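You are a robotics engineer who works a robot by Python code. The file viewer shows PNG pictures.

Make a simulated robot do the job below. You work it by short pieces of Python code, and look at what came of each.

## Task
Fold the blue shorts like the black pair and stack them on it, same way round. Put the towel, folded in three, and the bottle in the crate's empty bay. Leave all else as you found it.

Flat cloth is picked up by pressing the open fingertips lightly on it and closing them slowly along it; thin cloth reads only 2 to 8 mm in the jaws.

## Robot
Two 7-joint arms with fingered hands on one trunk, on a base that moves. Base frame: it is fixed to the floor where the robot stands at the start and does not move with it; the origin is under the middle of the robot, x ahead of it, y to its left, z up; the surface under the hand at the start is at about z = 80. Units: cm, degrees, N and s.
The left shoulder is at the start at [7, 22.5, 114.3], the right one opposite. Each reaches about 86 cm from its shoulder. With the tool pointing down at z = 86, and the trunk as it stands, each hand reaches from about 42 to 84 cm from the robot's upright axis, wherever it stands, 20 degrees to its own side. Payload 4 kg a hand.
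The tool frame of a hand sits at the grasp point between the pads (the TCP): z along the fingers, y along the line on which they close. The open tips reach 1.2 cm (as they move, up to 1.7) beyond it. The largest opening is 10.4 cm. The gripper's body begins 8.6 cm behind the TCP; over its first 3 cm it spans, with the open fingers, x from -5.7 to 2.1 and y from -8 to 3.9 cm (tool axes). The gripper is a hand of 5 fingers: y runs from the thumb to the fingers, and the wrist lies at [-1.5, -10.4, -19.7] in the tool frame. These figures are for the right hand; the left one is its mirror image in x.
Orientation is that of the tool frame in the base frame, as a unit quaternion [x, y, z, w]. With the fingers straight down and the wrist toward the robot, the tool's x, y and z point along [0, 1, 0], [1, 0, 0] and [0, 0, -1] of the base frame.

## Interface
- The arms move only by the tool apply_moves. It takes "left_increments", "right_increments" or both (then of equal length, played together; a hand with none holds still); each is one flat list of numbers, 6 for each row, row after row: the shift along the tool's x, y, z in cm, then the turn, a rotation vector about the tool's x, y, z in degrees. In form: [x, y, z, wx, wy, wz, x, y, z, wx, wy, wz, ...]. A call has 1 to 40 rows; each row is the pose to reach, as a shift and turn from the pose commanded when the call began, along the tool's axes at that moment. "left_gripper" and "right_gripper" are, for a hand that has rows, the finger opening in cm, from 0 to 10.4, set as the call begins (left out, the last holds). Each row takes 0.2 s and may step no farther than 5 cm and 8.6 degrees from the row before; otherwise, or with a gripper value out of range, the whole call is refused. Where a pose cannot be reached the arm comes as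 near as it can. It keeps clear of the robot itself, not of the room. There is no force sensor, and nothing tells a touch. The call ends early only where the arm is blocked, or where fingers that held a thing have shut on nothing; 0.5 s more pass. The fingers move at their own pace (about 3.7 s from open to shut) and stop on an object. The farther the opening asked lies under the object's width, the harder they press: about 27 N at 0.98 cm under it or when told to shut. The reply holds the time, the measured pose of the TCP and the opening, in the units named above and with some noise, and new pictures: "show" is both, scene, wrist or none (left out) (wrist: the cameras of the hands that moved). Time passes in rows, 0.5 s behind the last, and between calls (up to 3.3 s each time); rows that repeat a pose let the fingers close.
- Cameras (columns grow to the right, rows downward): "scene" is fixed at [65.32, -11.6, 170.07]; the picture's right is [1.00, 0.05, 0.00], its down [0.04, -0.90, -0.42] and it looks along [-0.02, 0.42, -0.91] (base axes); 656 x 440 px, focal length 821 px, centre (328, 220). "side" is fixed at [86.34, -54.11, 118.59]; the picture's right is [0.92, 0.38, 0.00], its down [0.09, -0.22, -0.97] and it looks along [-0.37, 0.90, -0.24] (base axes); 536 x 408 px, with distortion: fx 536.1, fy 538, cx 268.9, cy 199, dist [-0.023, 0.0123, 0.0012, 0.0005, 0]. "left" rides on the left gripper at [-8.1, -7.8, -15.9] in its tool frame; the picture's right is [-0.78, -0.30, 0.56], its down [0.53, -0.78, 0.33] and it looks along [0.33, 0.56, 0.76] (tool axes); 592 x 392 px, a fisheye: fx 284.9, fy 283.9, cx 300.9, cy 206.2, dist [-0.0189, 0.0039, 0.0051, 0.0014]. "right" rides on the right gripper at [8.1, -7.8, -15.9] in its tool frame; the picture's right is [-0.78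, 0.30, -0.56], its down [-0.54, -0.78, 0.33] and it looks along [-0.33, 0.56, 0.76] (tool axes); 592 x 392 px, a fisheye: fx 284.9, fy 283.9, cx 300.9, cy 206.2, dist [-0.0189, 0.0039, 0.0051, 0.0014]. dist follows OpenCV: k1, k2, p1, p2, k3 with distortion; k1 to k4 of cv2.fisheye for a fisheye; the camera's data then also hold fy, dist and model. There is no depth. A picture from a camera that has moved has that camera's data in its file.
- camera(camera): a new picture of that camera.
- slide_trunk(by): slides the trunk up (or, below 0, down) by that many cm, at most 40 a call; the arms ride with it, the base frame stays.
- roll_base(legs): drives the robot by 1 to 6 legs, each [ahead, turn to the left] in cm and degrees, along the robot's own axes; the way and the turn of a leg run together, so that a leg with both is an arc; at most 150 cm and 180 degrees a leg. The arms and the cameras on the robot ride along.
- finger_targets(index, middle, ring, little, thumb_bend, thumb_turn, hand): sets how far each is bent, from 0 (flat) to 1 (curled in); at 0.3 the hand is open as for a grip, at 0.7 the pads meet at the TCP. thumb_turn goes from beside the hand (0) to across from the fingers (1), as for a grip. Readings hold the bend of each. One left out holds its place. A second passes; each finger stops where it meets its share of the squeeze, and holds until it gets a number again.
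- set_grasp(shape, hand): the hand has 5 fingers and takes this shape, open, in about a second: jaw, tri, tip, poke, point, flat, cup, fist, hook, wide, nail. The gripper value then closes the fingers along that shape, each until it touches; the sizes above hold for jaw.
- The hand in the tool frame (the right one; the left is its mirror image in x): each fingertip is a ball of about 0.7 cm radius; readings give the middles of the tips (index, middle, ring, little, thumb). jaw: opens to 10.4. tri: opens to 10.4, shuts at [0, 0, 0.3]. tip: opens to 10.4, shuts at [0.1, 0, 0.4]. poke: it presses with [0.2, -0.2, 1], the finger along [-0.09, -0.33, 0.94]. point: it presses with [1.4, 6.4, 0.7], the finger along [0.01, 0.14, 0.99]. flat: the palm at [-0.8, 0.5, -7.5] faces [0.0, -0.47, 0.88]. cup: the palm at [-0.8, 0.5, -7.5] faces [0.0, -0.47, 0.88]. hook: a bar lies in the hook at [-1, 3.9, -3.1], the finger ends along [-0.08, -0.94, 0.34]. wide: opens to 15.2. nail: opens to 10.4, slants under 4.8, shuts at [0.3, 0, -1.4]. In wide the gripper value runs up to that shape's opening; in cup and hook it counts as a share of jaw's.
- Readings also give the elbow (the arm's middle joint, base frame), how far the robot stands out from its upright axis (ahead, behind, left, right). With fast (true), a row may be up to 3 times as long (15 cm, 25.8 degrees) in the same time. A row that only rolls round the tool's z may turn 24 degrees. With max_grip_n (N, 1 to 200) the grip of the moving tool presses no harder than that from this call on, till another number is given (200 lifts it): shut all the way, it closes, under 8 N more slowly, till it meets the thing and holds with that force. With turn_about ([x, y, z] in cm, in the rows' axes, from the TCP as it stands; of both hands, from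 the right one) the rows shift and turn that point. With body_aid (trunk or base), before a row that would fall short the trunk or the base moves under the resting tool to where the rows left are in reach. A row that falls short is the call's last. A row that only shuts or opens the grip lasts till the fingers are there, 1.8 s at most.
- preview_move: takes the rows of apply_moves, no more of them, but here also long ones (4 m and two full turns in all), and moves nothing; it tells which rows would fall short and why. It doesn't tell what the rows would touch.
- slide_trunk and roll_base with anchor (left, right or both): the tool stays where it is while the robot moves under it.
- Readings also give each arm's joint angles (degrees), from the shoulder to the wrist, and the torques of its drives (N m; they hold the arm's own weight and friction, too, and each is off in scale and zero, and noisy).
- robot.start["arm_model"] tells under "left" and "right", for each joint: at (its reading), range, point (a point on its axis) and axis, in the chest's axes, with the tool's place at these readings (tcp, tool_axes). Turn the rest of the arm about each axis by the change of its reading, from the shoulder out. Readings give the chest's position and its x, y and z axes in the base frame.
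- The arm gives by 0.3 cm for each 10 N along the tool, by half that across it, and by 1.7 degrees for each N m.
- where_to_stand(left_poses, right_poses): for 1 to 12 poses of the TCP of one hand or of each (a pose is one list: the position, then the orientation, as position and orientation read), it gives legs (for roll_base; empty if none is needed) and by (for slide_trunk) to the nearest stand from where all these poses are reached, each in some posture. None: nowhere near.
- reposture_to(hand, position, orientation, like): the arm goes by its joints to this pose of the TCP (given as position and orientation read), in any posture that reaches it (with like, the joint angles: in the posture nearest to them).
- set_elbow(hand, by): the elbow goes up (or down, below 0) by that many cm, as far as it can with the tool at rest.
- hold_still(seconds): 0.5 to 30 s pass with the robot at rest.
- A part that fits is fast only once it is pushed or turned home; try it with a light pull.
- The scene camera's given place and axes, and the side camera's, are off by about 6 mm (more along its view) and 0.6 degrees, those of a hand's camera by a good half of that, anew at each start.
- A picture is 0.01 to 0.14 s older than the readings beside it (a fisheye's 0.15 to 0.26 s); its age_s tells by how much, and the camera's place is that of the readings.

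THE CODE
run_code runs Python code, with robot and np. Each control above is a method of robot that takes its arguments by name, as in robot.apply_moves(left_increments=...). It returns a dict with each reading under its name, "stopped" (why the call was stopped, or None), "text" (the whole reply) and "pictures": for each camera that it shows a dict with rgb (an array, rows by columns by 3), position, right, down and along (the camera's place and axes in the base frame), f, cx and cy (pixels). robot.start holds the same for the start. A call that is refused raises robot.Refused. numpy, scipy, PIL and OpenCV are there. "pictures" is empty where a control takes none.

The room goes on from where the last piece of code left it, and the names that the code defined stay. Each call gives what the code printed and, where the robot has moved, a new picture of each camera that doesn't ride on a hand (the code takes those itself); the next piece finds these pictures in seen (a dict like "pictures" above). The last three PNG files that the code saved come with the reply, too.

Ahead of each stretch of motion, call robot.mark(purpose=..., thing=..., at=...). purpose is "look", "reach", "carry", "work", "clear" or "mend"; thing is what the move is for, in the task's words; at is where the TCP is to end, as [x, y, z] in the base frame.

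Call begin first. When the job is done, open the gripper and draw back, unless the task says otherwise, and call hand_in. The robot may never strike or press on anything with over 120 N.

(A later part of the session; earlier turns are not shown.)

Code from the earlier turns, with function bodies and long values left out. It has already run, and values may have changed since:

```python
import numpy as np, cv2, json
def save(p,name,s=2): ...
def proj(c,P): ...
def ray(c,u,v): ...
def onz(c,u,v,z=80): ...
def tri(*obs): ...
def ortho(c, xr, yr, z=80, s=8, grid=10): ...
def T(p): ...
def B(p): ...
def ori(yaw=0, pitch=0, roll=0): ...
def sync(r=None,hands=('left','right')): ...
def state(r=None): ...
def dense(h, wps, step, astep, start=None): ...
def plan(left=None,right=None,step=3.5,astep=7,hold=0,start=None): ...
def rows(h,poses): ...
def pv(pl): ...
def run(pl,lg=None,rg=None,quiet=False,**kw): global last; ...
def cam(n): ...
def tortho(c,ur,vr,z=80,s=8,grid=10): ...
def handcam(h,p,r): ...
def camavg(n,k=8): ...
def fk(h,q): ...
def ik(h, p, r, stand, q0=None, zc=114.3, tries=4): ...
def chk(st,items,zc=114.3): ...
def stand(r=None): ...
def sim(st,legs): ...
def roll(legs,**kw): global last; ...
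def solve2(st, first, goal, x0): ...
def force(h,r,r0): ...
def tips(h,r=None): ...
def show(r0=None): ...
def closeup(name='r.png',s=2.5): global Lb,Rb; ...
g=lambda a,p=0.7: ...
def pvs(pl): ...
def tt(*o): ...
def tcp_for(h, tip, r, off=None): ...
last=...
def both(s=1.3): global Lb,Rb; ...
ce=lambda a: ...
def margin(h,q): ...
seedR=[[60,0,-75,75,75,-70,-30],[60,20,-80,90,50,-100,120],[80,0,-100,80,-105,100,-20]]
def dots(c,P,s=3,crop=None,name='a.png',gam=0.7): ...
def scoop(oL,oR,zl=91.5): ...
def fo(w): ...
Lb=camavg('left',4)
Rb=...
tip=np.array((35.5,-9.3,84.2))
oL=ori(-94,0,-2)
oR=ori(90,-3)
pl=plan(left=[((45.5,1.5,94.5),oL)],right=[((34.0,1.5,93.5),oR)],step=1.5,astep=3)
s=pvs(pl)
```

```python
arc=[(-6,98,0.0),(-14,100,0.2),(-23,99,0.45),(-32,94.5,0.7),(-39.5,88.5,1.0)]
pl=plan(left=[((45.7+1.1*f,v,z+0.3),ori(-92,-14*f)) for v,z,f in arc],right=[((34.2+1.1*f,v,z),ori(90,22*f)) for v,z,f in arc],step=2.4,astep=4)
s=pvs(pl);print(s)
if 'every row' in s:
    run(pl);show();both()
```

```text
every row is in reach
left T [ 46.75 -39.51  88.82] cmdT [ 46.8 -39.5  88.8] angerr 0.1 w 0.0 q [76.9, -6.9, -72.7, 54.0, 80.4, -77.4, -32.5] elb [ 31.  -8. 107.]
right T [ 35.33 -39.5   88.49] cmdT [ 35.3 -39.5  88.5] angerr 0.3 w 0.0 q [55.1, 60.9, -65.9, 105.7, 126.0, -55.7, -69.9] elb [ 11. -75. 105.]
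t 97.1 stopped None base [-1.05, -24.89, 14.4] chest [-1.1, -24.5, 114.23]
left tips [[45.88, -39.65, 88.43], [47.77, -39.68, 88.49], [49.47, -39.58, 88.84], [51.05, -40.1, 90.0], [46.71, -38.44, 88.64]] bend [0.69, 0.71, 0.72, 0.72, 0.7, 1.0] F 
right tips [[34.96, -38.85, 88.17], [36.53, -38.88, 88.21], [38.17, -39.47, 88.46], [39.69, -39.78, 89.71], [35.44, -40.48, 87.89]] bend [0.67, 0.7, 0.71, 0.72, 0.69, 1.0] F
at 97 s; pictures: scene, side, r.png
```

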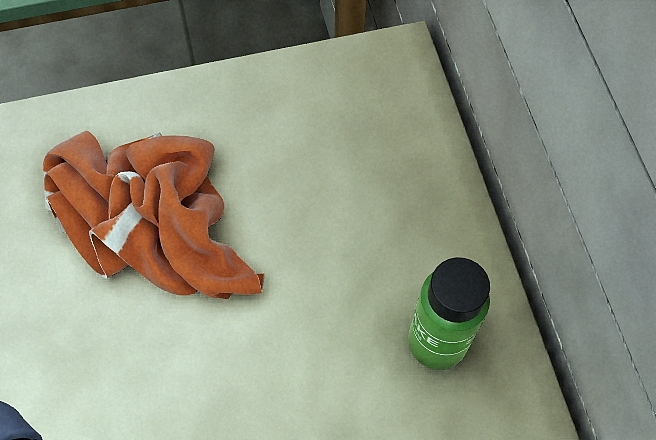

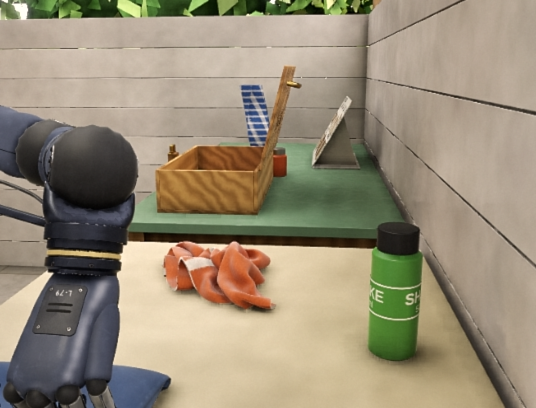

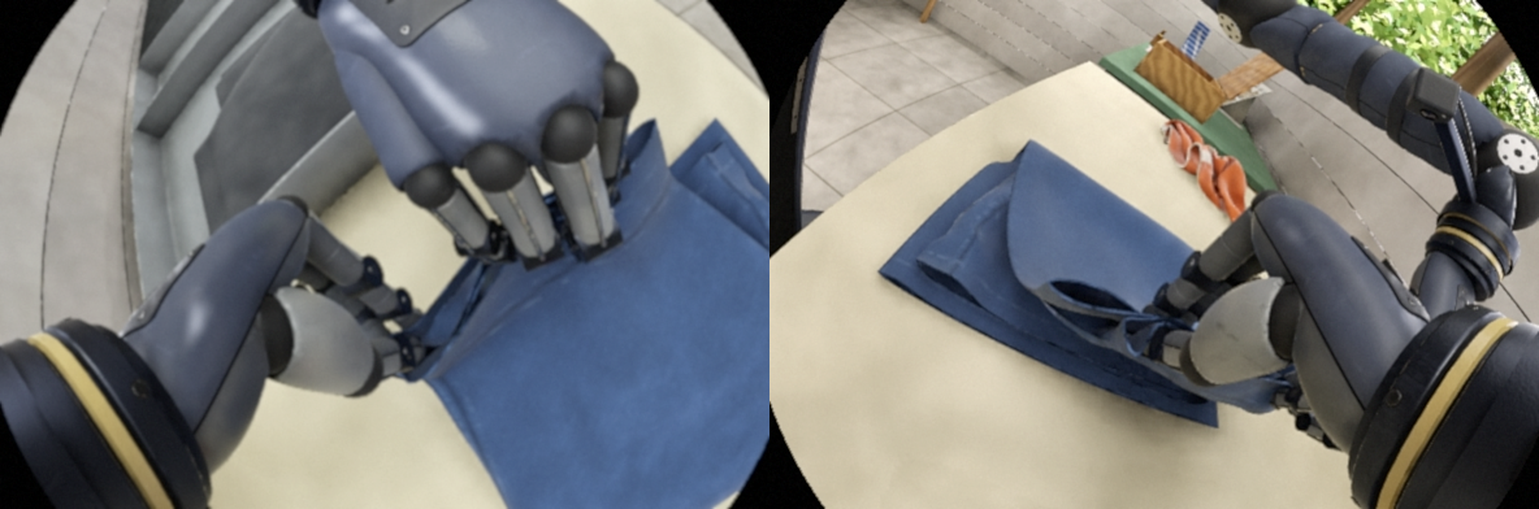

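```python
save(g(tortho(Rb,(10,60),(-55,-5),z=80.6,s=14,grid=5)),'o1.png',1)
save(g(tortho(Lb,(10,60),(-55,-5),z=81.5,s=14,grid=5)),'o2.png',1)
print('crease/spine',[T(onz(seen['side'],171,380,z)).round(1) for z in (81.3,82.3)])
```

```text
crease/spine [array([ 49.2, -19.2,  81.3]), array([ 49.7, -20.7,  82.3])]
at 97 s; pictures: o1.png, o2.png
```

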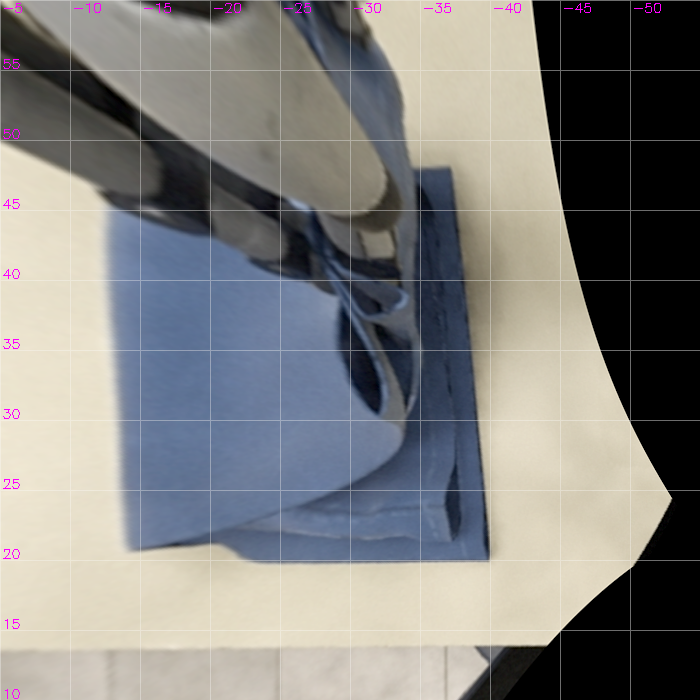

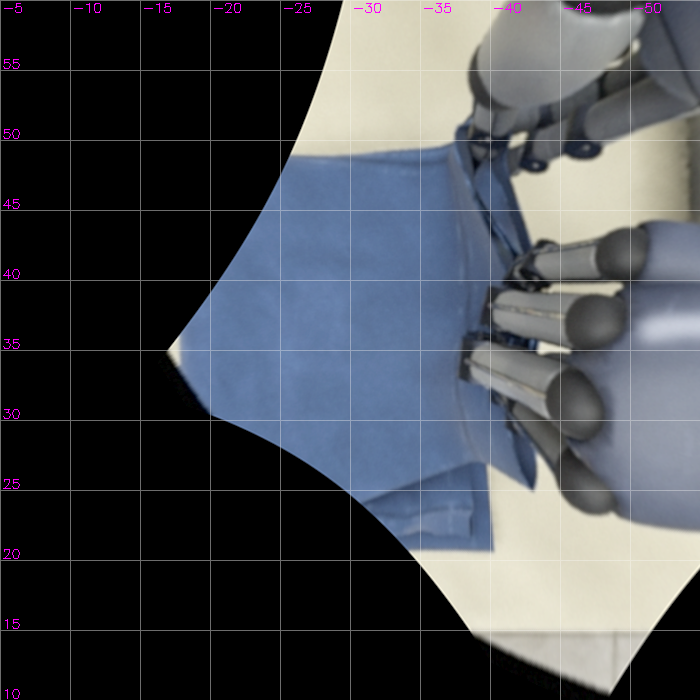

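```python
oL=ori(-88,-16);oR=ori(93,22)
p1=plan(left=[((47.4,-42.6,83.7),oL)],right=[((36.0,-43.3,83.3),oR)],step=1.6,astep=4)
p2=plan(left=[((47.4,-42.8,83.7),oL),((47.6,-46.3,84.0),ori(-88,-10)),((47.5,-45.5,90),ori(-88,0))],right=[((36.0,-43.5,83.3),oR),((36.1,-46.3,84.0),ori(93,12)),((35,-45.5,90),ori(90,5))],step=1.3,astep=4,start={h:p1[h][-1] for h in p1})
p2={h:[p2[h][0]]*3+p2[h] for h in p2}
s=pvs({h:p1[h]+p2[h] for h in p1});print(s)
if 'every row' in s:
    run(p1,quiet=True)
    robot.mark(purpose='clear',thing='blue shorts',at=B((41,-45.5,90)).tolist())
    run(p2,lg=3,rg=3);both()
```

```text
every row is in reach
left T [ 47.39 -45.54  90.06] cmdT [ 47.5 -45.5  90. ] angerr 0.1 w 3.04 q [81.1, -7.7, -82.5, 51.1, 96.5, -58.7, -32.4] elb [ 32.  -9. 110.]
right T [ 34.93 -45.55  90.07] cmdT [ 35.  -45.5  90. ] angerr 0.1 w 3.18 q [63.8, 64.5, -67.3, 108.5, 113.5, -66.9, -57.5] elb [ 11. -76. 108.]
t 101.4 stopped None base [-1.05, -24.89, 14.4] chest [-1.1, -24.59, 114.31]
at 101 s; pictures: scene, side, r.png
```

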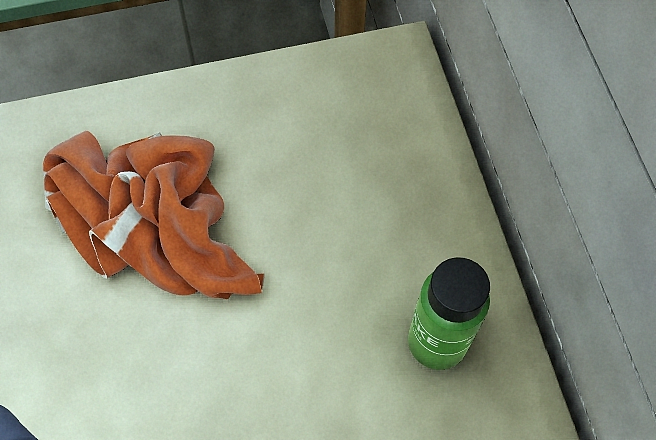

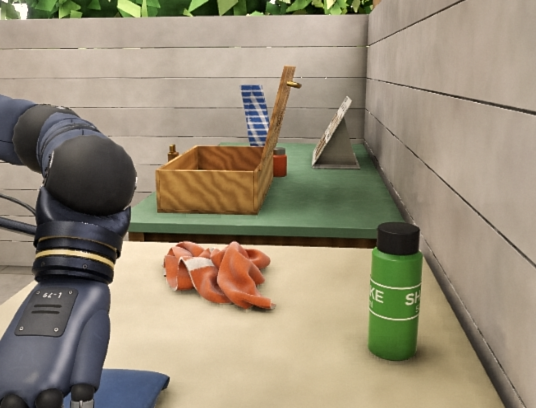

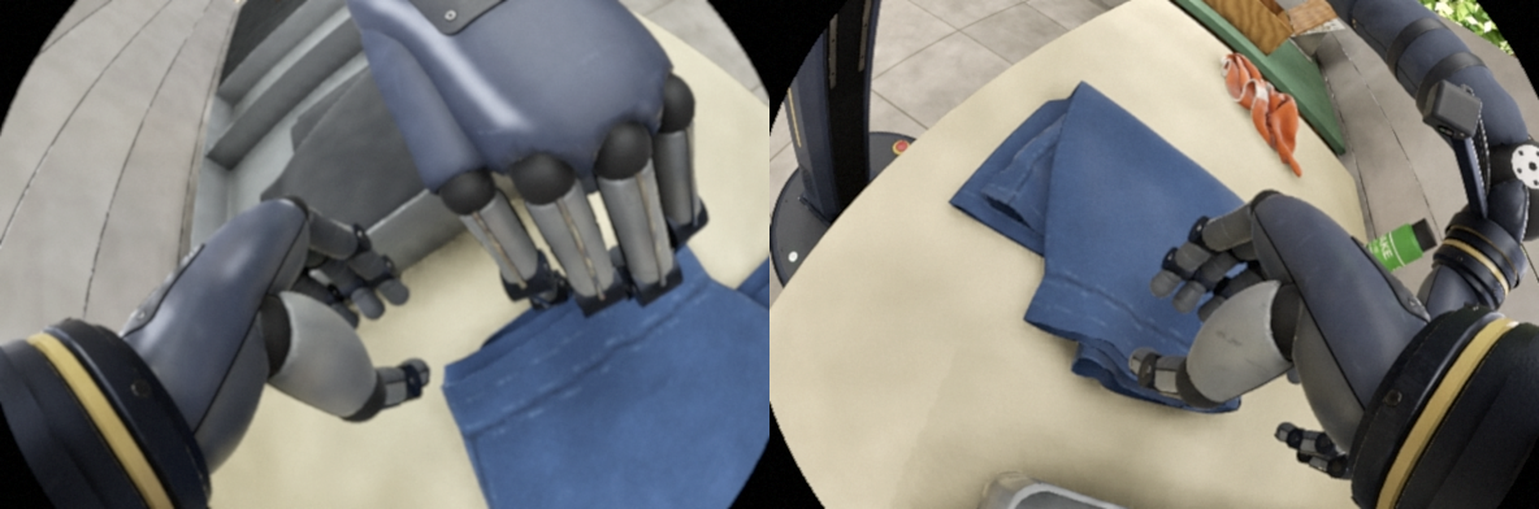

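```python
save(g(tortho(Rb,(10,60),(-55,-5),z=81.3,s=14,grid=5)),'o1.png',1)
for S,zc in [((-15,0,-50),114),((-15,0,-50),124),((-12,4,-60),114),((-12,4,-60),122),((-18,-4,-40),122),((-10,0,-70),118),((-20,5,-50),120)]:
    print(S,zc)
    for n,h,p,r,sd in [('pick','right',(24.5,-21,82.5),ori(-78,20),seedR[1]),('lift','right',(24.5,-40,112),ori(-78,0),seedR[1]),
      ('pick','left',(45.5,-20,82.5),ori(-96,20),None),('lift','left',(45.5,-39,112),ori(-96,0),None)]:
        e,q,el=ik(h,p,r,S,q0=sd,tries=1,zc=zc);print('   ',n,h,float(e),q,el)
```

```text
(-15, 0, -50) 114
    pick right 3.32 [76.0, -21.0, -109.0, 85.0, 39.0, -113.0, 133.0] [1.0, -33.0, 106.0]
    lift right 0.0 [105.0, 0.0, -77.0, 76.0, 63.0, -113.0, 94.0] [-6.0, -43.0, 123.0]
    pick left 0.0 [34.0, 72.0, -50.0, 93.0, 122.0, -33.0, -60.0] [35.0, 23.0, 105.0]
    lift left 0.0 [92.0, 29.0, -53.0, 54.0, 83.0, -87.0, -23.0] [37.0, -4.0, 116.0]
(-15, 0, -50) 124
    pick right 0.86 [36.0, -21.0, -90.0, 68.0, -18.0, -111.0, 107.0] [-6.0, -25.0, 100.0]
    lift right 0.0 [91.0, 2.0, -77.0, 84.0, 52.0, -112.0, 98.0] [-6.0, -45.0, 125.0]
    pick left 0.0 [22.0, 60.0, -42.0, 81.0, 123.0, -34.0, -74.0] [33.0, 21.0, 108.0]
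    lift left 0.0 [86.0, 36.0, -67.0, 63.0, 91.0, -72.0, -21.0] [38.0, -1.0, 123.0]
(-12, 4, -60) 114
    pick right 2.76 [69.0, -21.0, -106.0, 87.0, 25.0, -113.0, 122.0] [-2.0, -31.0, 103.0]
    lift right 0.0 [102.0, -6.0, -72.0, 70.0, 56.0, -110.0, 84.0] [-7.0, -38.0, 121.0]
    pick left 0.0 [37.0, 86.0, -64.0, 103.0, 142.0, -17.0, -71.0] [41.0, 23.0, 111.0]
    lift left 0.0 [88.0, 39.0, -47.0, 66.0, 78.0, -90.0, -14.0] [41.0, -4.0, 114.0]
(-12, 4, -60) 122
    pick right 0.45 [34.0, -21.0, -90.0, 73.0, -22.0, -109.0, 98.0] [-8.0, -21.0, 97.0]
    lift right 0.0 [93.0, -4.0, -77.0, 77.0, 52.0, -107.0, 89.0] [-8.0, -39.0, 124.0]
    pick left 0.0 [4.0, 72.0, -31.0, 93.0, 129.0, -21.0, -72.0] [39.0, 23.0, 111.0]
    lift left 0.0 [88.0, 48.0, -68.0, 73.0, 90.0, -73.0, -12.0] [43.0, 0.0, 122.0]
(-18, -4, -40) 122
    pick right 2.42 [59.0, -21.0, -108.0, 69.0, 24.0, -113.0, 131.0] [1.0, -32.0, 106.0]
    lift right 0.0 [99.0, 8.0, -84.0, 87.0, 63.0, -113.0, 109.0] [-4.0, -49.0, 127.0]
    pick left 0.0 [38.0, 52.0, -51.0, 71.0, 121.0, -44.0, -75.0] [29.0, 19.0, 106.0]
    lift left 0.0 [89.0, 21.0, -61.0, 47.0, 89.0, -78.0, -33.0] [32.0, -4.0, 122.0]
(-10, 0, -70) 118
    pick right 3.82 [21.0, -21.0, -90.0, 86.0, -38.0, -106.0, 84.0] [-12.0, -20.0, 90.0]
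    lift right 0.0 [107.0, -15.0, -83.0, 73.0, 68.0, -100.0, 92.0] [-9.0, -39.0, 128.0]
    pick left 0.0 [110.0, 113.0, -141.0, 108.0, 140.0, -21.0, -81.0] [39.0, 22.0, 112.0]
    lift left 0.0 [94.0, 71.0, -71.0, 91.0, 95.0, -76.0, -5.0] [47.0, -0.0, 120.0]
(-20, 5, -50) 120
    pick right 1.52 [49.0, -21.0, -90.0, 65.0, -4.0, -108.0, 107.0] [-8.0, -23.0, 100.0]
    lift right 0.0 [92.0, -5.0, -70.0, 62.0, 44.0, -107.0, 82.0] [-8.0, -37.0, 122.0]
    pick left 0.0 [39.0, 55.0, -49.0, 69.0, 121.0, -41.0, -70.0] [31.0, 20.0, 105.0]
    lift left 0.08 [98.0, 10.0, -52.0, 7.0, 80.0, -79.0, -50.0] [26.0, -8.0, 126.0]
at 101 s; pictures: o1.png
```

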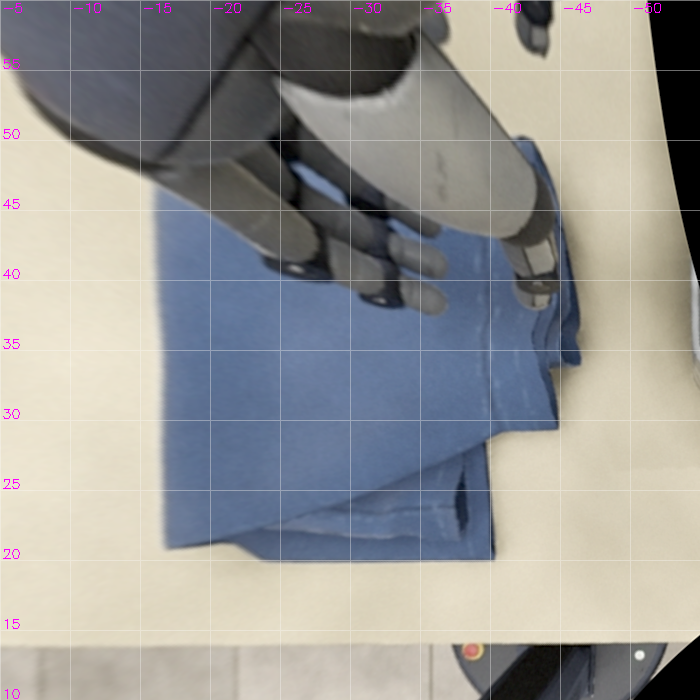

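```python
sR=[55,60,-65,105,126,-56,-70]
for S,zc in [((-2,-85,25),124),((-2,-85,25),134),((-2,-80,10),130),((-2,-90,35),130),((-2,-75,20),138)]:
    print(S,zc)
    for n,h,p,r,sd in [('top','right',(65,-85,107),ori(170,-25),sR),('mid','right',(54,-85,95),ori(170,-25),sR),('end','right',(43,-85,84),ori(170,-25),sR),
      ('top','left',(65,-64,107),ori(-5,10),[45,40,-40,90,40,-75,30]),('end','left',(43,-64,84),ori(-5,25),[45,40,-40,90,40,-75,30])]:
        e,q,el=ik(h,p,r,S,q0=sd,tries=1,zc=zc);print('   ',n,h,float(e),q,el)
print()
for S,zc in [((-15,0,-50),124),((-15,0,-45),128),((-18,-4,-40),126),((-18,-10,-30),128),((-12,-12,-25),130)]:
    print(S,zc)
    for n,h,p,r,sd in [('pick','right',(25,-20,82),ori(-72,8),seedR[1]),('lift','right',(25,-36,112),ori(-72,0),seedR[1]),('pick','left',(45.5,-19,82),ori(-96,10),None),('lift','left',(45.5,-35,112),ori(-96,0),None)]:
        e,q,el=ik(h,p,r,S,q0=sd,tries=1,zc=zc);print('   ',n,h,float(e),q,el)
```

```text
(-2, -85, 25) 124
    top right 0.0 [92.0, 37.0, -83.0, 65.0, 99.0, -103.0, -114.0] [47.0, -107.0, 125.0]
    mid right 0.0 [76.0, 46.0, -83.0, 95.0, 92.0, -90.0, -97.0] [45.0, -113.0, 119.0]
    end right 0.0 [63.0, 47.0, -89.0, 110.0, 78.0, -77.0, -82.0] [43.0, -114.0, 113.0]
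    top left 0.0 [79.0, 4.0, -69.0, 63.0, 50.0, -60.0, 29.0] [24.0, -48.0, 118.0]
    end left 0.0 [15.0, 25.0, -51.0, 109.0, -5.0, -43.0, 37.0] [-2.0, -47.0, 95.0]
(-2, -85, 25) 134
    top right 0.0 [83.0, 37.0, -86.0, 66.0, 96.0, -93.0, -116.0] [46.0, -107.0, 131.0]
    mid right 0.0 [69.0, 43.0, -88.0, 89.0, 87.0, -79.0, -101.0] [44.0, -112.0, 125.0]
    end right 0.0 [53.0, 42.0, -91.0, 97.0, 71.0, -68.0, -87.0] [41.0, -112.0, 118.0]
    top left 0.0 [70.0, 3.0, -71.0, 60.0, 42.0, -52.0, 29.0] [23.0, -49.0, 123.0]
    end left 0.0 [6.0, 16.0, -43.0, 91.0, -9.0, -25.0, 29.0] [-4.0, -53.0, 102.0]
(-2, -80, 10) 130
    top right 0.0 [88.0, 16.0, -87.0, 48.0, 96.0, -98.0, -128.0] [42.0, -103.0, 129.0]
    mid right 0.0 [76.0, 29.0, -91.0, 81.0, 91.0, -84.0, -109.0] [40.0, -110.0, 123.0]
    end right 0.0 [61.0, 32.0, -94.0, 95.0, 75.0, -74.0, -95.0] [36.0, -112.0, 116.0]
    top left 0.0 [64.0, 19.0, -59.0, 82.0, 33.0, -68.0, 38.0] [28.0, -43.0, 117.0]
    end left 0.0 [2.0, 28.0, -47.0, 108.0, -27.0, -42.0, 58.0] [1.0, -42.0, 100.0]
(-2, -90, 35) 130
    top right 0.0 [84.0, 47.0, -81.0, 73.0, 96.0, -97.0, -109.0] [49.0, -110.0, 128.0]
    mid right 0.0 [69.0, 53.0, -83.0, 96.0, 88.0, -82.0, -93.0] [48.0, -113.0, 122.0]
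    end right 0.0 [53.0, 49.0, -87.0, 105.0, 72.0, -70.0, -78.0] [45.0, -113.0, 116.0]
    top left 0.0 [77.0, -10.0, -71.0, 42.0, 57.0, -48.0, 12.0] [21.0, -56.0, 123.0]
    end left 0.0 [19.0, 18.0, -53.0, 90.0, 7.0, -28.0, 21.0] [-5.0, -54.0, 100.0]
(-2, -75, 20) 138
    top right 0.0 [79.0, 41.0, -86.0, 67.0, 94.0, -90.0, -125.0] [43.0, -104.0, 133.0]
    mid right 0.0 [64.0, 49.0, -88.0, 88.0, 84.0, -76.0, -111.0] [40.0, -109.0, 128.0]
    end right 0.0 [47.0, 48.0, -91.0, 95.0, 69.0, -63.0, -100.0] [37.0, -109.0, 122.0]
    top left 0.0 [64.0, -1.0, -71.0, 61.0, 29.0, -55.0, 41.0] [26.0, -44.0, 124.0]
    end left 0.0 [0.0, 6.0, -44.0, 83.0, -38.0, -25.0, 48.0] [-2.0, -49.0, 105.0]

(-15, 0, -50) 124
    pick right 0.0 [50.0, -20.0, -98.0, 71.0, 12.0, -105.0, 114.0] [-3.0, -29.0, 104.0]
    lift right 0.0 [91.0, -1.0, -77.0, 87.0, 52.0, -112.0, 98.0] [-5.0, -44.0, 125.0]
    pick left 0.0 [38.0, 65.0, -63.0, 83.0, 114.0, -31.0, -59.0] [36.0, 20.0, 112.0]
    lift left 0.0 [86.0, 44.0, -69.0, 72.0, 94.0, -72.0, -19.0] [39.0, 4.0, 123.0]
(-15, 0, -45) 128
    pick right 0.0 [51.0, -17.0, -104.0, 69.0, 18.0, -102.0, 122.0] [-1.0, -30.0, 108.0]
    lift right 0.0 [86.0, 6.0, -79.0, 93.0, 50.0, -112.0, 103.0] [-4.0, -45.0, 126.0]
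    pick left 0.0 [38.0, 53.0, -61.0, 73.0, 110.0, -35.0, -63.0] [34.0, 19.0, 112.0]
    lift left 0.0 [86.0, 37.0, -75.0, 67.0, 96.0, -66.0, -23.0] [38.0, 4.0, 127.0]
(-18, -4, -40) 126
    pick right 0.0 [55.0, -21.0, -105.0, 65.0, 24.0, -103.0, 126.0] [0.0, -31.0, 108.0]
    lift right 0.0 [92.0, 5.0, -83.0, 91.0, 57.0, -113.0, 109.0] [-2.0, -47.0, 128.0]
    pick left 0.0 [43.0, 50.0, -60.0, 68.0, 112.0, -43.0, -69.0] [30.0, 17.0, 110.0]
    lift left 0.0 [87.0, 32.0, -71.0, 60.0, 97.0, -71.0, -30.0] [34.0, 2.0, 125.0]
(-18, -10, -30) 128
    pick right 0.0 [53.0, -20.0, -105.0, 62.0, 26.0, -107.0, 133.0] [4.0, -33.0, 109.0]
    lift right 0.0 [97.0, 10.0, -91.0, 100.0, 68.0, -113.0, 126.0] [3.0, -52.0, 132.0]
    pick left 0.0 [47.0, 40.0, -62.0, 58.0, 113.0, -49.0, -78.0] [26.0, 13.0, 111.0]
    lift left 0.0 [85.0, 25.0, -72.0, 59.0, 99.0, -71.0, -36.0] [32.0, 1.0, 126.0]
(-12, -12, -25) 130
    pick right 0.0 [50.0, -14.0, -109.0, 75.0, 29.0, -113.0, 146.0] [11.0, -36.0, 109.0]
    lift right 0.0 [100.0, 17.0, -97.0, 118.0, 76.0, -113.0, 144.0] [10.0, -56.0, 136.0]
    pick left 0.0 [44.0, 41.0, -67.0, 69.0, 110.0, -43.0, -74.0] [29.0, 16.0, 112.0]
    lift left 0.0 [84.0, 25.0, -77.0, 74.0, 97.0, -65.0, -26.0] [37.0, 4.0, 127.0]
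at 101 s; pictures: none, as the robot has not moved
```

```python
robot.mark(purpose='reach',thing='crease of the folded blue shorts',at=B((35,-20,82)).tolist())
oL=ori(-88,18);oR=ori(92,-18)
pl=plan(left=[((45,-30,92),ori(-88,8)),((44.2,-19.5,87.5),oL)],right=[((29,-31,92),ori(91,-6)),((25.6,-20,87.5),oR)],step=3.5,astep=6)
s=pvs(pl);print(s)
if 'every row' in s:
    run(pl,lg=4.4,rg=4.4);free=last;show();both()
    save(g(tortho(Lb,(10,60),(-50,-5),z=81.4,s=14,grid=5)),'o1.png',1)
    save(g(tortho(Rb,(10,60),(-50,-5),z=81.4,s=14,grid=5)),'o2.png',1)
```

```text
every row is in reach
left T [ 44.16 -19.48  87.48] cmdT [ 44.2 -19.5  87.5] angerr 0.2 w 4.3 q [63.6, 43.4, -72.3, 93.8, 112.2, -49.9, -53.2] elb [ 24.  19. 104.]
right T [ 25.61 -19.99  87.5 ] cmdT [ 25.6 -20.   87.5] angerr 0.3 w 4.41 q [76.9, 16.2, -86.8, 116.6, 76.6, -76.2, 5.1] elb [ 29. -55. 107.]
t 104.3 stopped None base [-1.05, -24.89, 14.4] chest [-1.1, -24.59, 114.31]
left tips [[43.63, -22.43, 88.03], [45.37, -22.36, 88.03], [47.0, -22.18, 88.4], [48.55, -21.88, 89.53], [44.08, -16.74, 86.22]] bend [0.53, 0.53, 0.53, 0.53, 0.55, 1.0] F 
right tips [[24.91, -17.38, 86.2], [26.58, -17.28, 86.23], [28.21, -17.17, 86.66], [29.66, -16.57, 87.65], [25.67, -22.87, 88.06]] bend [0.53, 0.53, 0.53, 0.53, 0.53, 1.0] F
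at 104 s; pictures: scene, side, r.png, o1.png, o2.png
```

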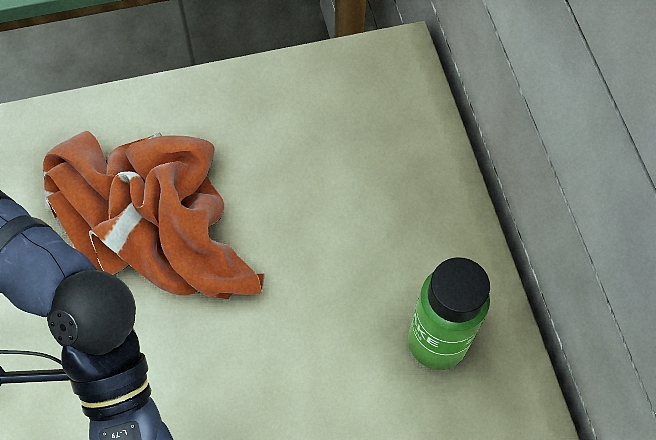

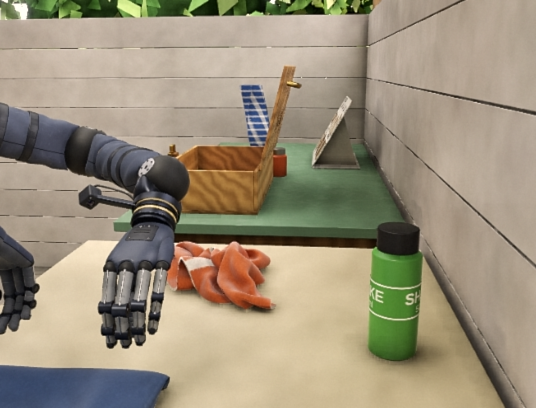

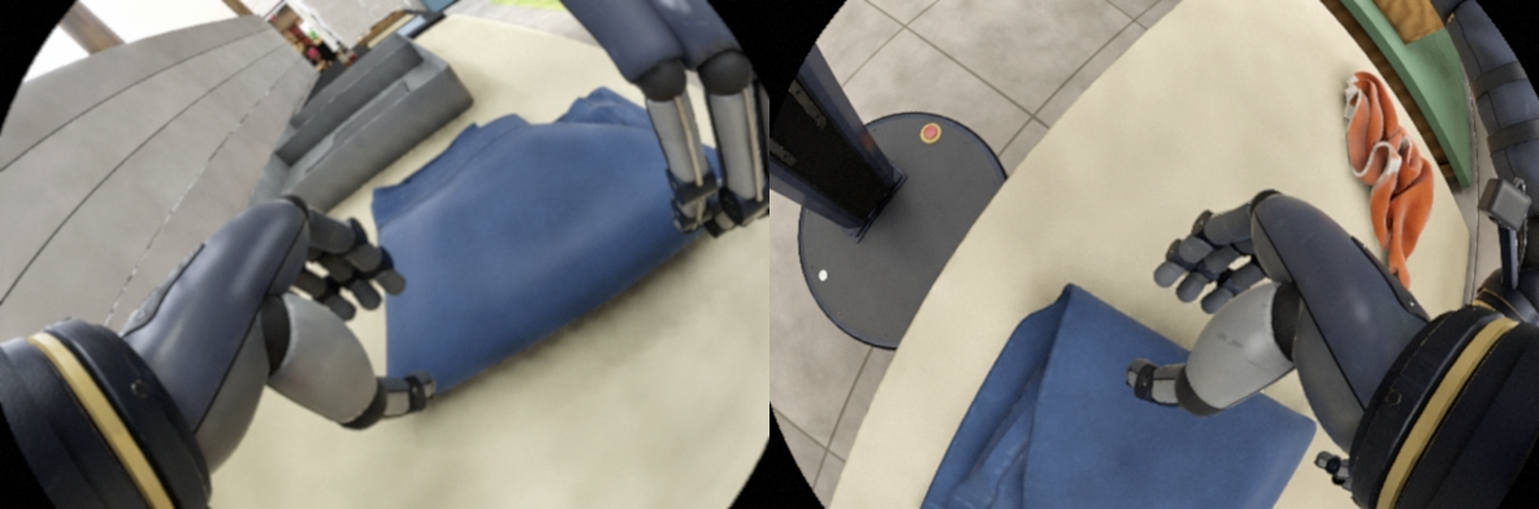

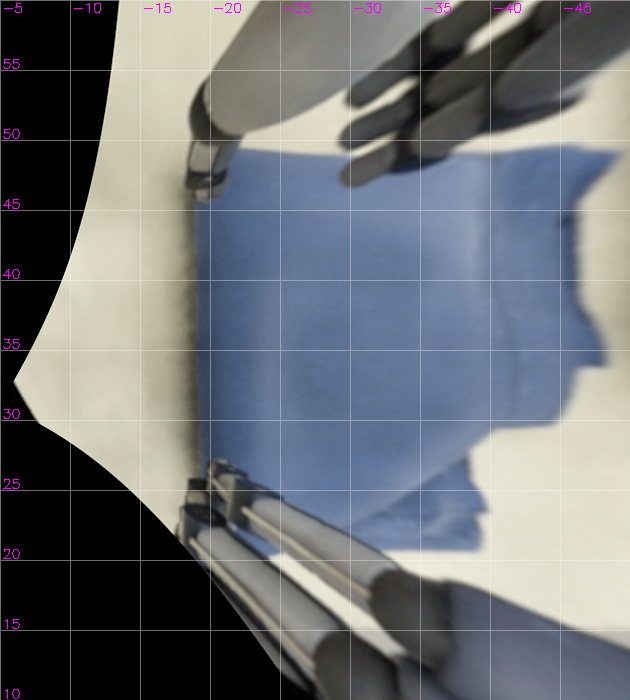

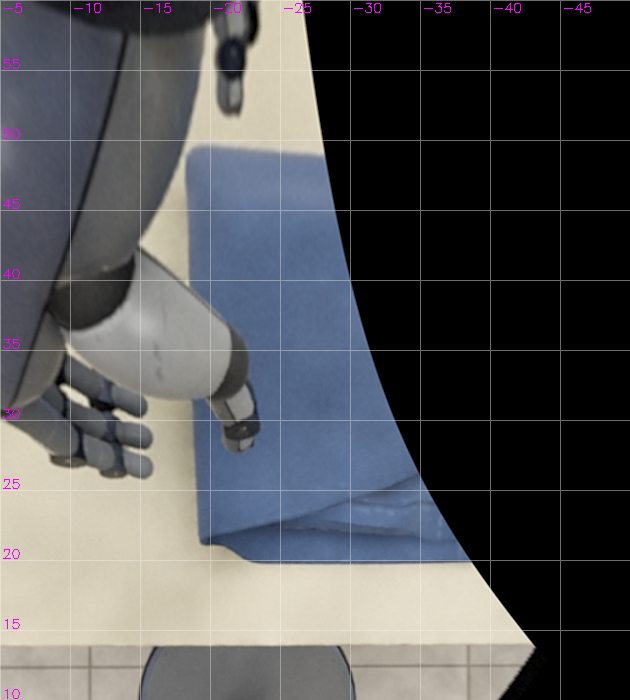

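```python
run(plan(left=[((44.0,-19.95,82.05),oL)],right=[((25.8,-20.4,82.05),oR)],step=1.0));show(free)
closeup('a.png')
run(plan(left=[((44.05,-21.7,81.3),oL)],right=[((25.85,-22.15,81.3),oR)],step=0.28,hold=3),lg=0,rg=0,max_grip_n=20);show(free)
closeup()
```

```text
left T [ 43.93 -19.98  82.11] cmdT [ 44.   -19.95  82.05] angerr 0.2 w 4.3 q [58.2, 41.1, -73.0, 90.2, 111.2, -47.0, -58.7] elb [ 23.  18. 101.]
right T [ 25.81 -20.42  82.06] cmdT [ 25.8  -20.4   82.05] angerr 0.4 w 4.41 q [72.5, 17.3, -92.3, 114.4, 70.5, -71.1, 3.1] elb [ 28. -55. 105.]
t 106.6 stopped None base [-1.05, -24.89, 14.4] chest [-1.12, -24.55, 114.3]
left tips [[43.39, -22.92, 82.66], [45.13, -22.85, 82.66], [46.77, -22.67, 83.03], [48.32, -22.37, 84.16], [43.84, -17.23, 80.85]] bend [0.53, 0.53, 0.53, 0.53, 0.54, 1.0] F [ 1.3  1.3 -0.5]
right tips [[25.11, -17.8, 80.75], [26.78, -17.71, 80.79], [28.41, -17.59, 81.22], [29.85, -16.99, 82.22], [25.86, -23.29, 82.62]] bend [0.53, 0.53, 0.53, 0.53, 0.53, 1.0] F [ 1.4  2.2 -2.9]
left T [ 44.07 -21.67  81.87] cmdT [ 44.05 -21.7   81.3 ] angerr 0.3 w 0.1 q [58.3, 38.7, -73.5, 89.1, 109.7, -45.9, -57.4] elb [ 24.  17. 101.]
right T [ 25.77 -22.08  81.49] cmdT [ 25.85 -22.15  81.3 ] angerr 0.4 w 0.03 q [71.9, 20.4, -92.7, 116.1, 70.0, -70.4, 1.7] elb [ 27. -57. 104.]
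t 109.0 stopped None base [-1.05, -24.89, 14.4] chest [-1.24, -24.53, 114.3]
left tips [[43.27, -22.24, 81.54], [45.17, -22.03, 81.6], [46.93, -21.56, 81.77], [48.34, -21.37, 83.1], [43.9, -20.12, 81.08]] bend [0.7, 0.71, 0.71, 0.71, 0.63, 1.0] F [1.  2.5 9. ]
right tips [[25.14, -21.82, 81.01], [26.92, -22.03, 80.9], [28.57, -21.87, 81.39], [29.98, -21.41, 82.61], [25.87, -24.08, 81.81]] bend [0.7, 0.71, 0.71, 0.72, 0.63, 1.0] F [2.2 3.7 1.5]
at 109 s; pictures: scene, side, a.png, r.png
```

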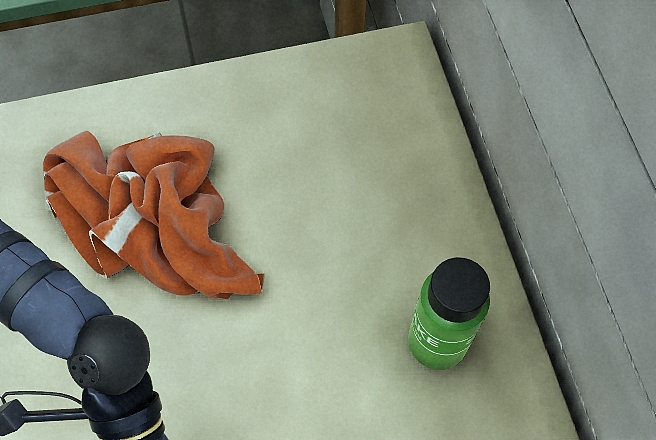

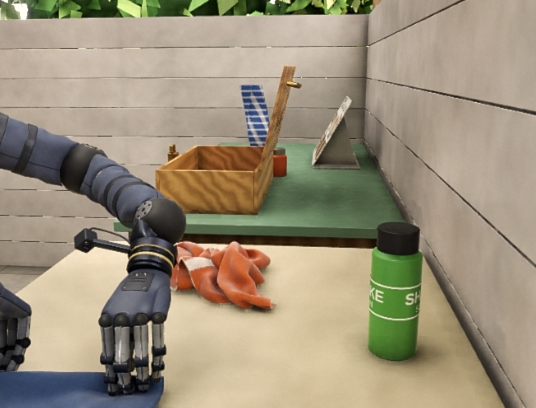

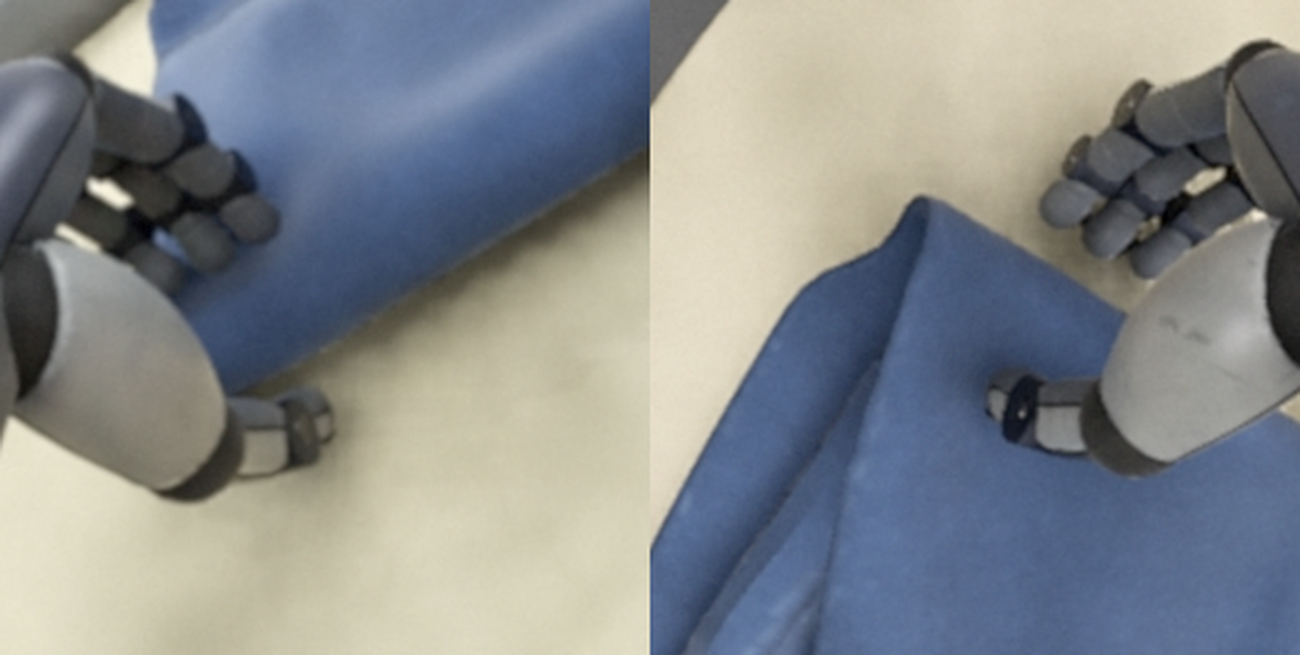

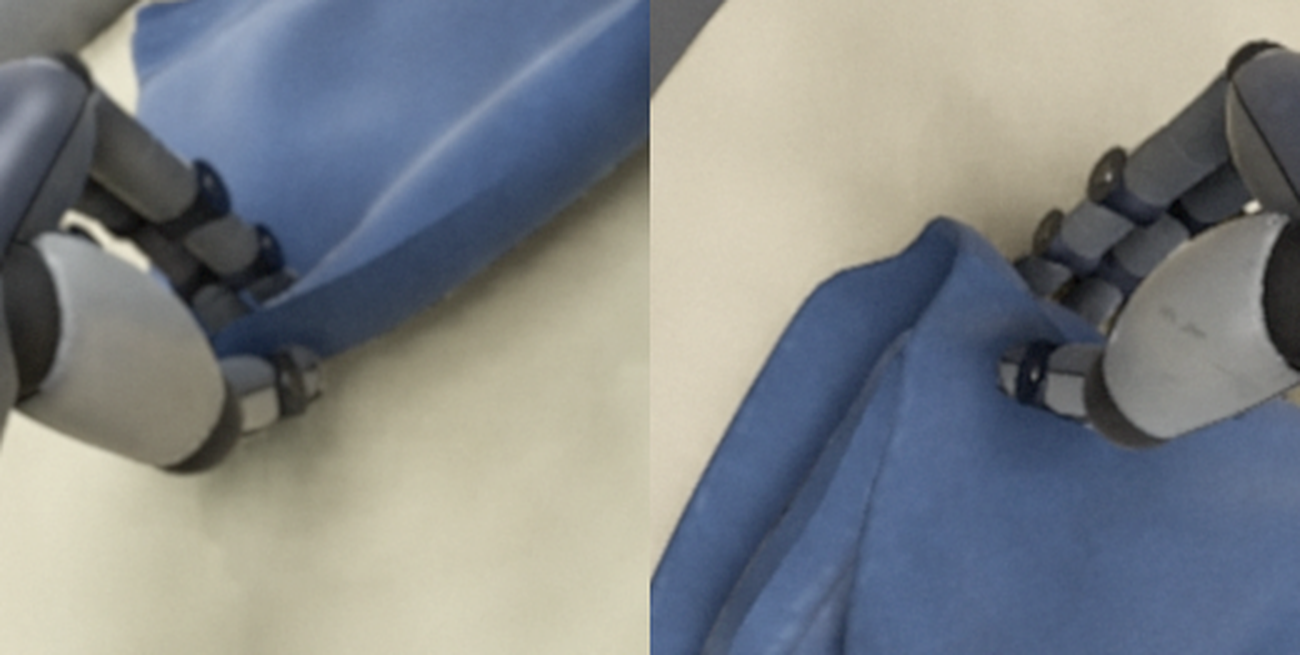

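```python
robot.mark(purpose='carry',thing='folded blue shorts onto the black pair',at=B((43,-75,84)).tolist())
oL=ori(-88,10);oR=ori(92,-10)
pl=plan(left=[((44.2,-22.3,85),ori(-88,16)),((44.3,-25,93),oL)],right=[((25.8,-22.8,85),ori(92,-16)),((25.8,-25.5,93),oR)],step=1.6,astep=4)
s=pvs(pl);print(s)
if 'every row' in s:
    run(pl);show(free);both(1.5)
```

```text
every row is in reach
left T [ 44.21 -25.03  93.04] cmdT [ 44.3 -25.   93. ] angerr 0.2 w 0.0 q [77.1, 34.4, -78.2, 93.9, 104.3, -54.1, -34.5] elb [ 28.  15. 108.]
right T [ 25.81 -25.6   93.03] cmdT [ 25.8 -25.5  93. ] angerr 0.3 w 0.0 q [79.5, 31.7, -79.2, 126.0, 86.5, -72.6, -1.9] elb [ 26. -63. 109.]
t 111.4 stopped None base [-1.05, -24.89, 14.4] chest [-1.1, -24.56, 114.24]
left tips [[43.74, -25.52, 92.75], [45.25, -25.28, 92.66], [47.05, -24.94, 93.07], [48.49, -24.94, 94.27], [44.0, -23.58, 92.49]] bend [0.7, 0.71, 0.72, 0.71, 0.65, 1.0] F [-5.4  4.   0.1]
right tips [[25.17, -25.28, 92.59], [27.04, -25.38, 92.38], [28.61, -25.36, 92.93], [30.03, -25.06, 94.18], [26.03, -26.93, 92.92]] bend [0.7, 0.7, 0.71, 0.72, 0.66, 1.0] F [0.  0.8 0.3]
at 111 s; pictures: scene, side, r.png
```

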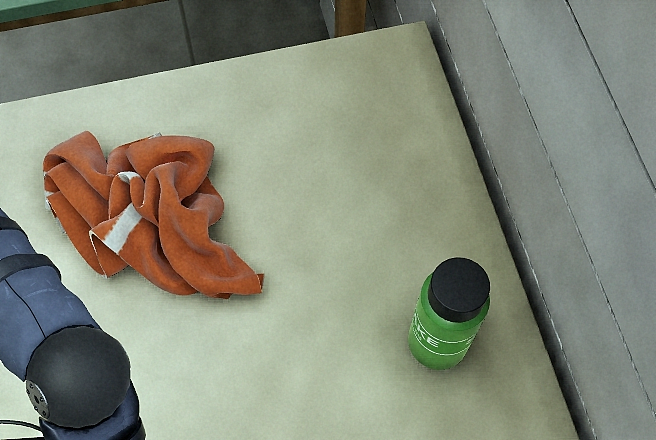

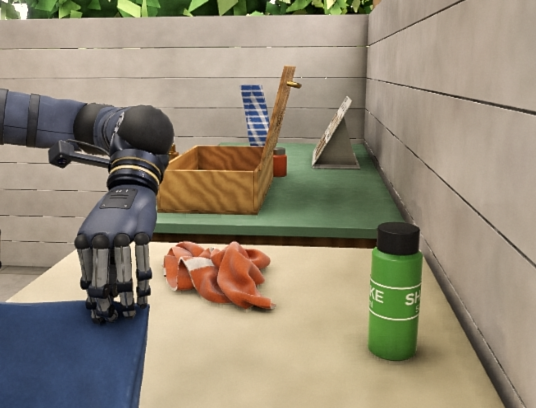

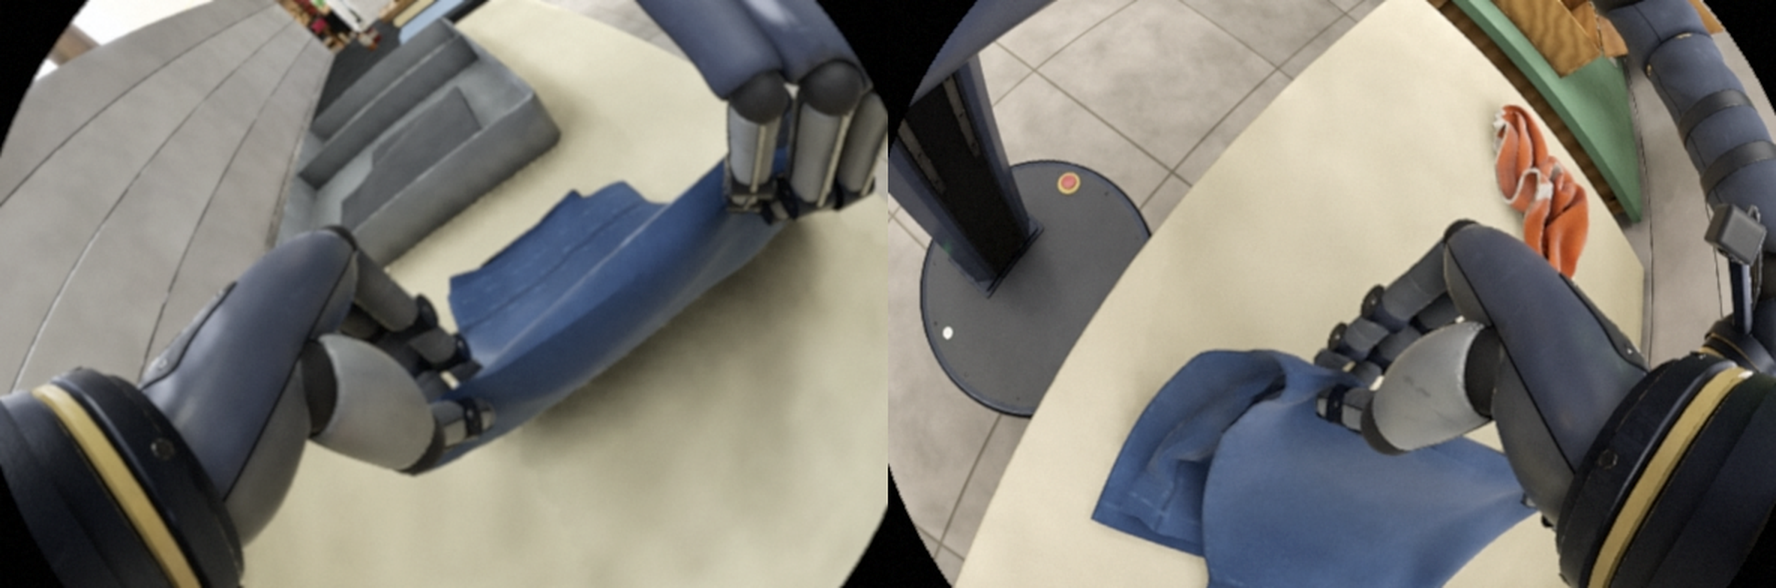

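```python
Rb=camavg('right',8)
save(np.clip((Rb['rgb'][210:392,120:360].astype(float)-15)*2.0,0,255).astype(np.uint8),'a.png',5)
```

```text
at 112 s; pictures: a.png
```

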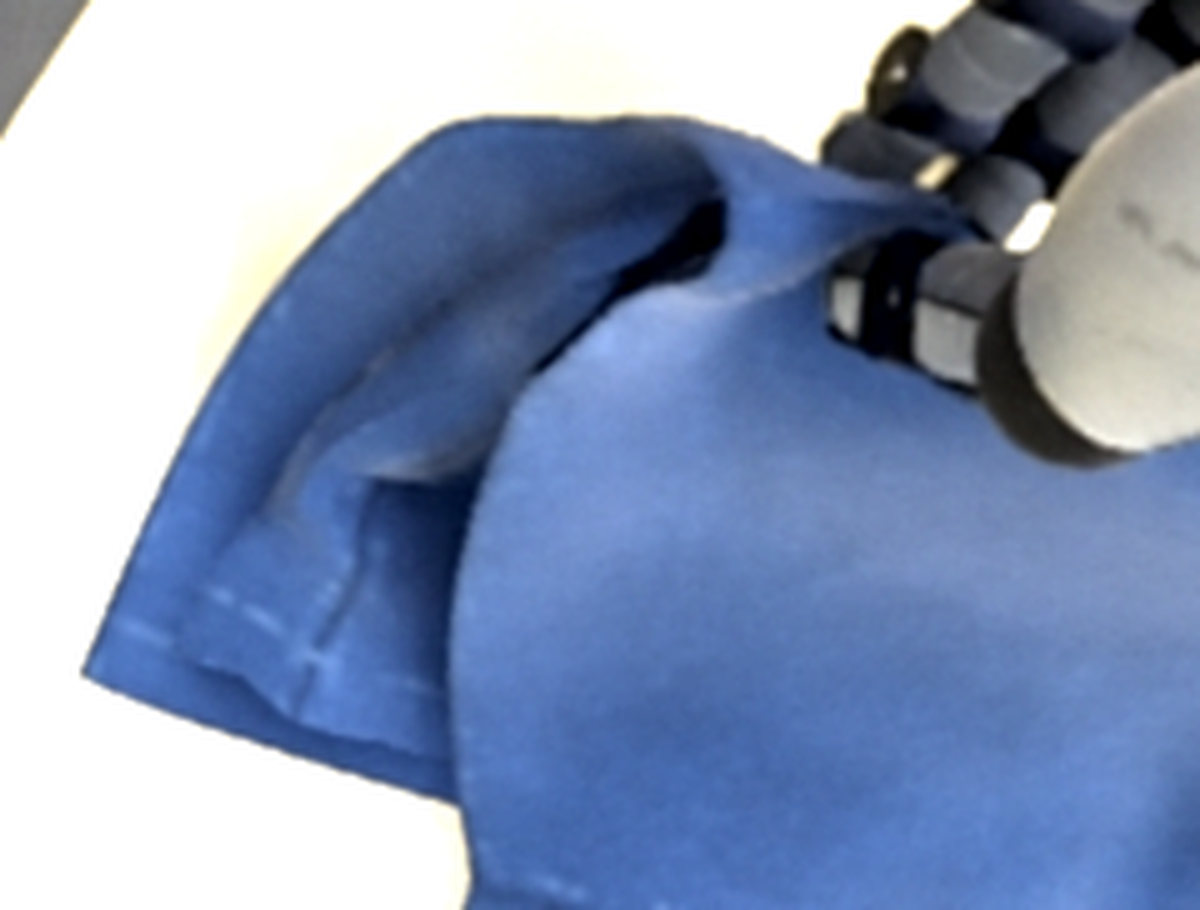

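```python
oL=ori(-88,3);oR=ori(92,-3)
pl=plan(left=[((45.5,-31,104.5),oL)],right=[((26.8,-31.5,104.5),oR)],step=1.8,astep=4)
s=pvs(pl);print(s)
if 'every row' in s:
    run(pl);show();both(1.3)
    Rb=camavg('right',6);save(np.clip((Rb['rgb'][190:392,140:400].astype(float)-15)*2.0,0,255).astype(np.uint8),'a.png',4)
```

```text
every row is in reach
left T [ 45.37 -31.13 104.5 ] cmdT [ 45.5 -31.  104.5] angerr 0.3 w 0.0 q [92.7, 19.8, -77.1, 81.7, 106.4, -67.3, -24.3] elb [ 32.   7. 116.]
right T [ 26.75 -31.63 104.54] cmdT [ 26.8 -31.5 104.5] angerr 0.2 w 0.0 q [86.9, 44.7, -64.5, 125.6, 108.9, -76.9, -11.6] elb [ 22. -69. 114.]
t 113.5 stopped None base [-1.05, -24.89, 14.4] chest [-1.11, -24.65, 114.22]
left tips [[44.89, -31.58, 104.15], [46.19, -31.38, 104.1], [48.21, -31.04, 104.53], [49.65, -31.18, 105.71], [45.16, -29.62, 104.14]] bend [0.7, 0.71, 0.72, 0.71, 0.65, 1.0] F 
right tips [[26.11, -31.26, 104.15], [27.97, -31.34, 103.92], [29.53, -31.37, 104.46], [30.97, -31.26, 105.73], [26.95, -32.94, 104.27]] bend [0.7, 0.7, 0.71, 0.72, 0.67, 1.0] F
at 114 s; pictures: scene, side, r.png, a.png
```

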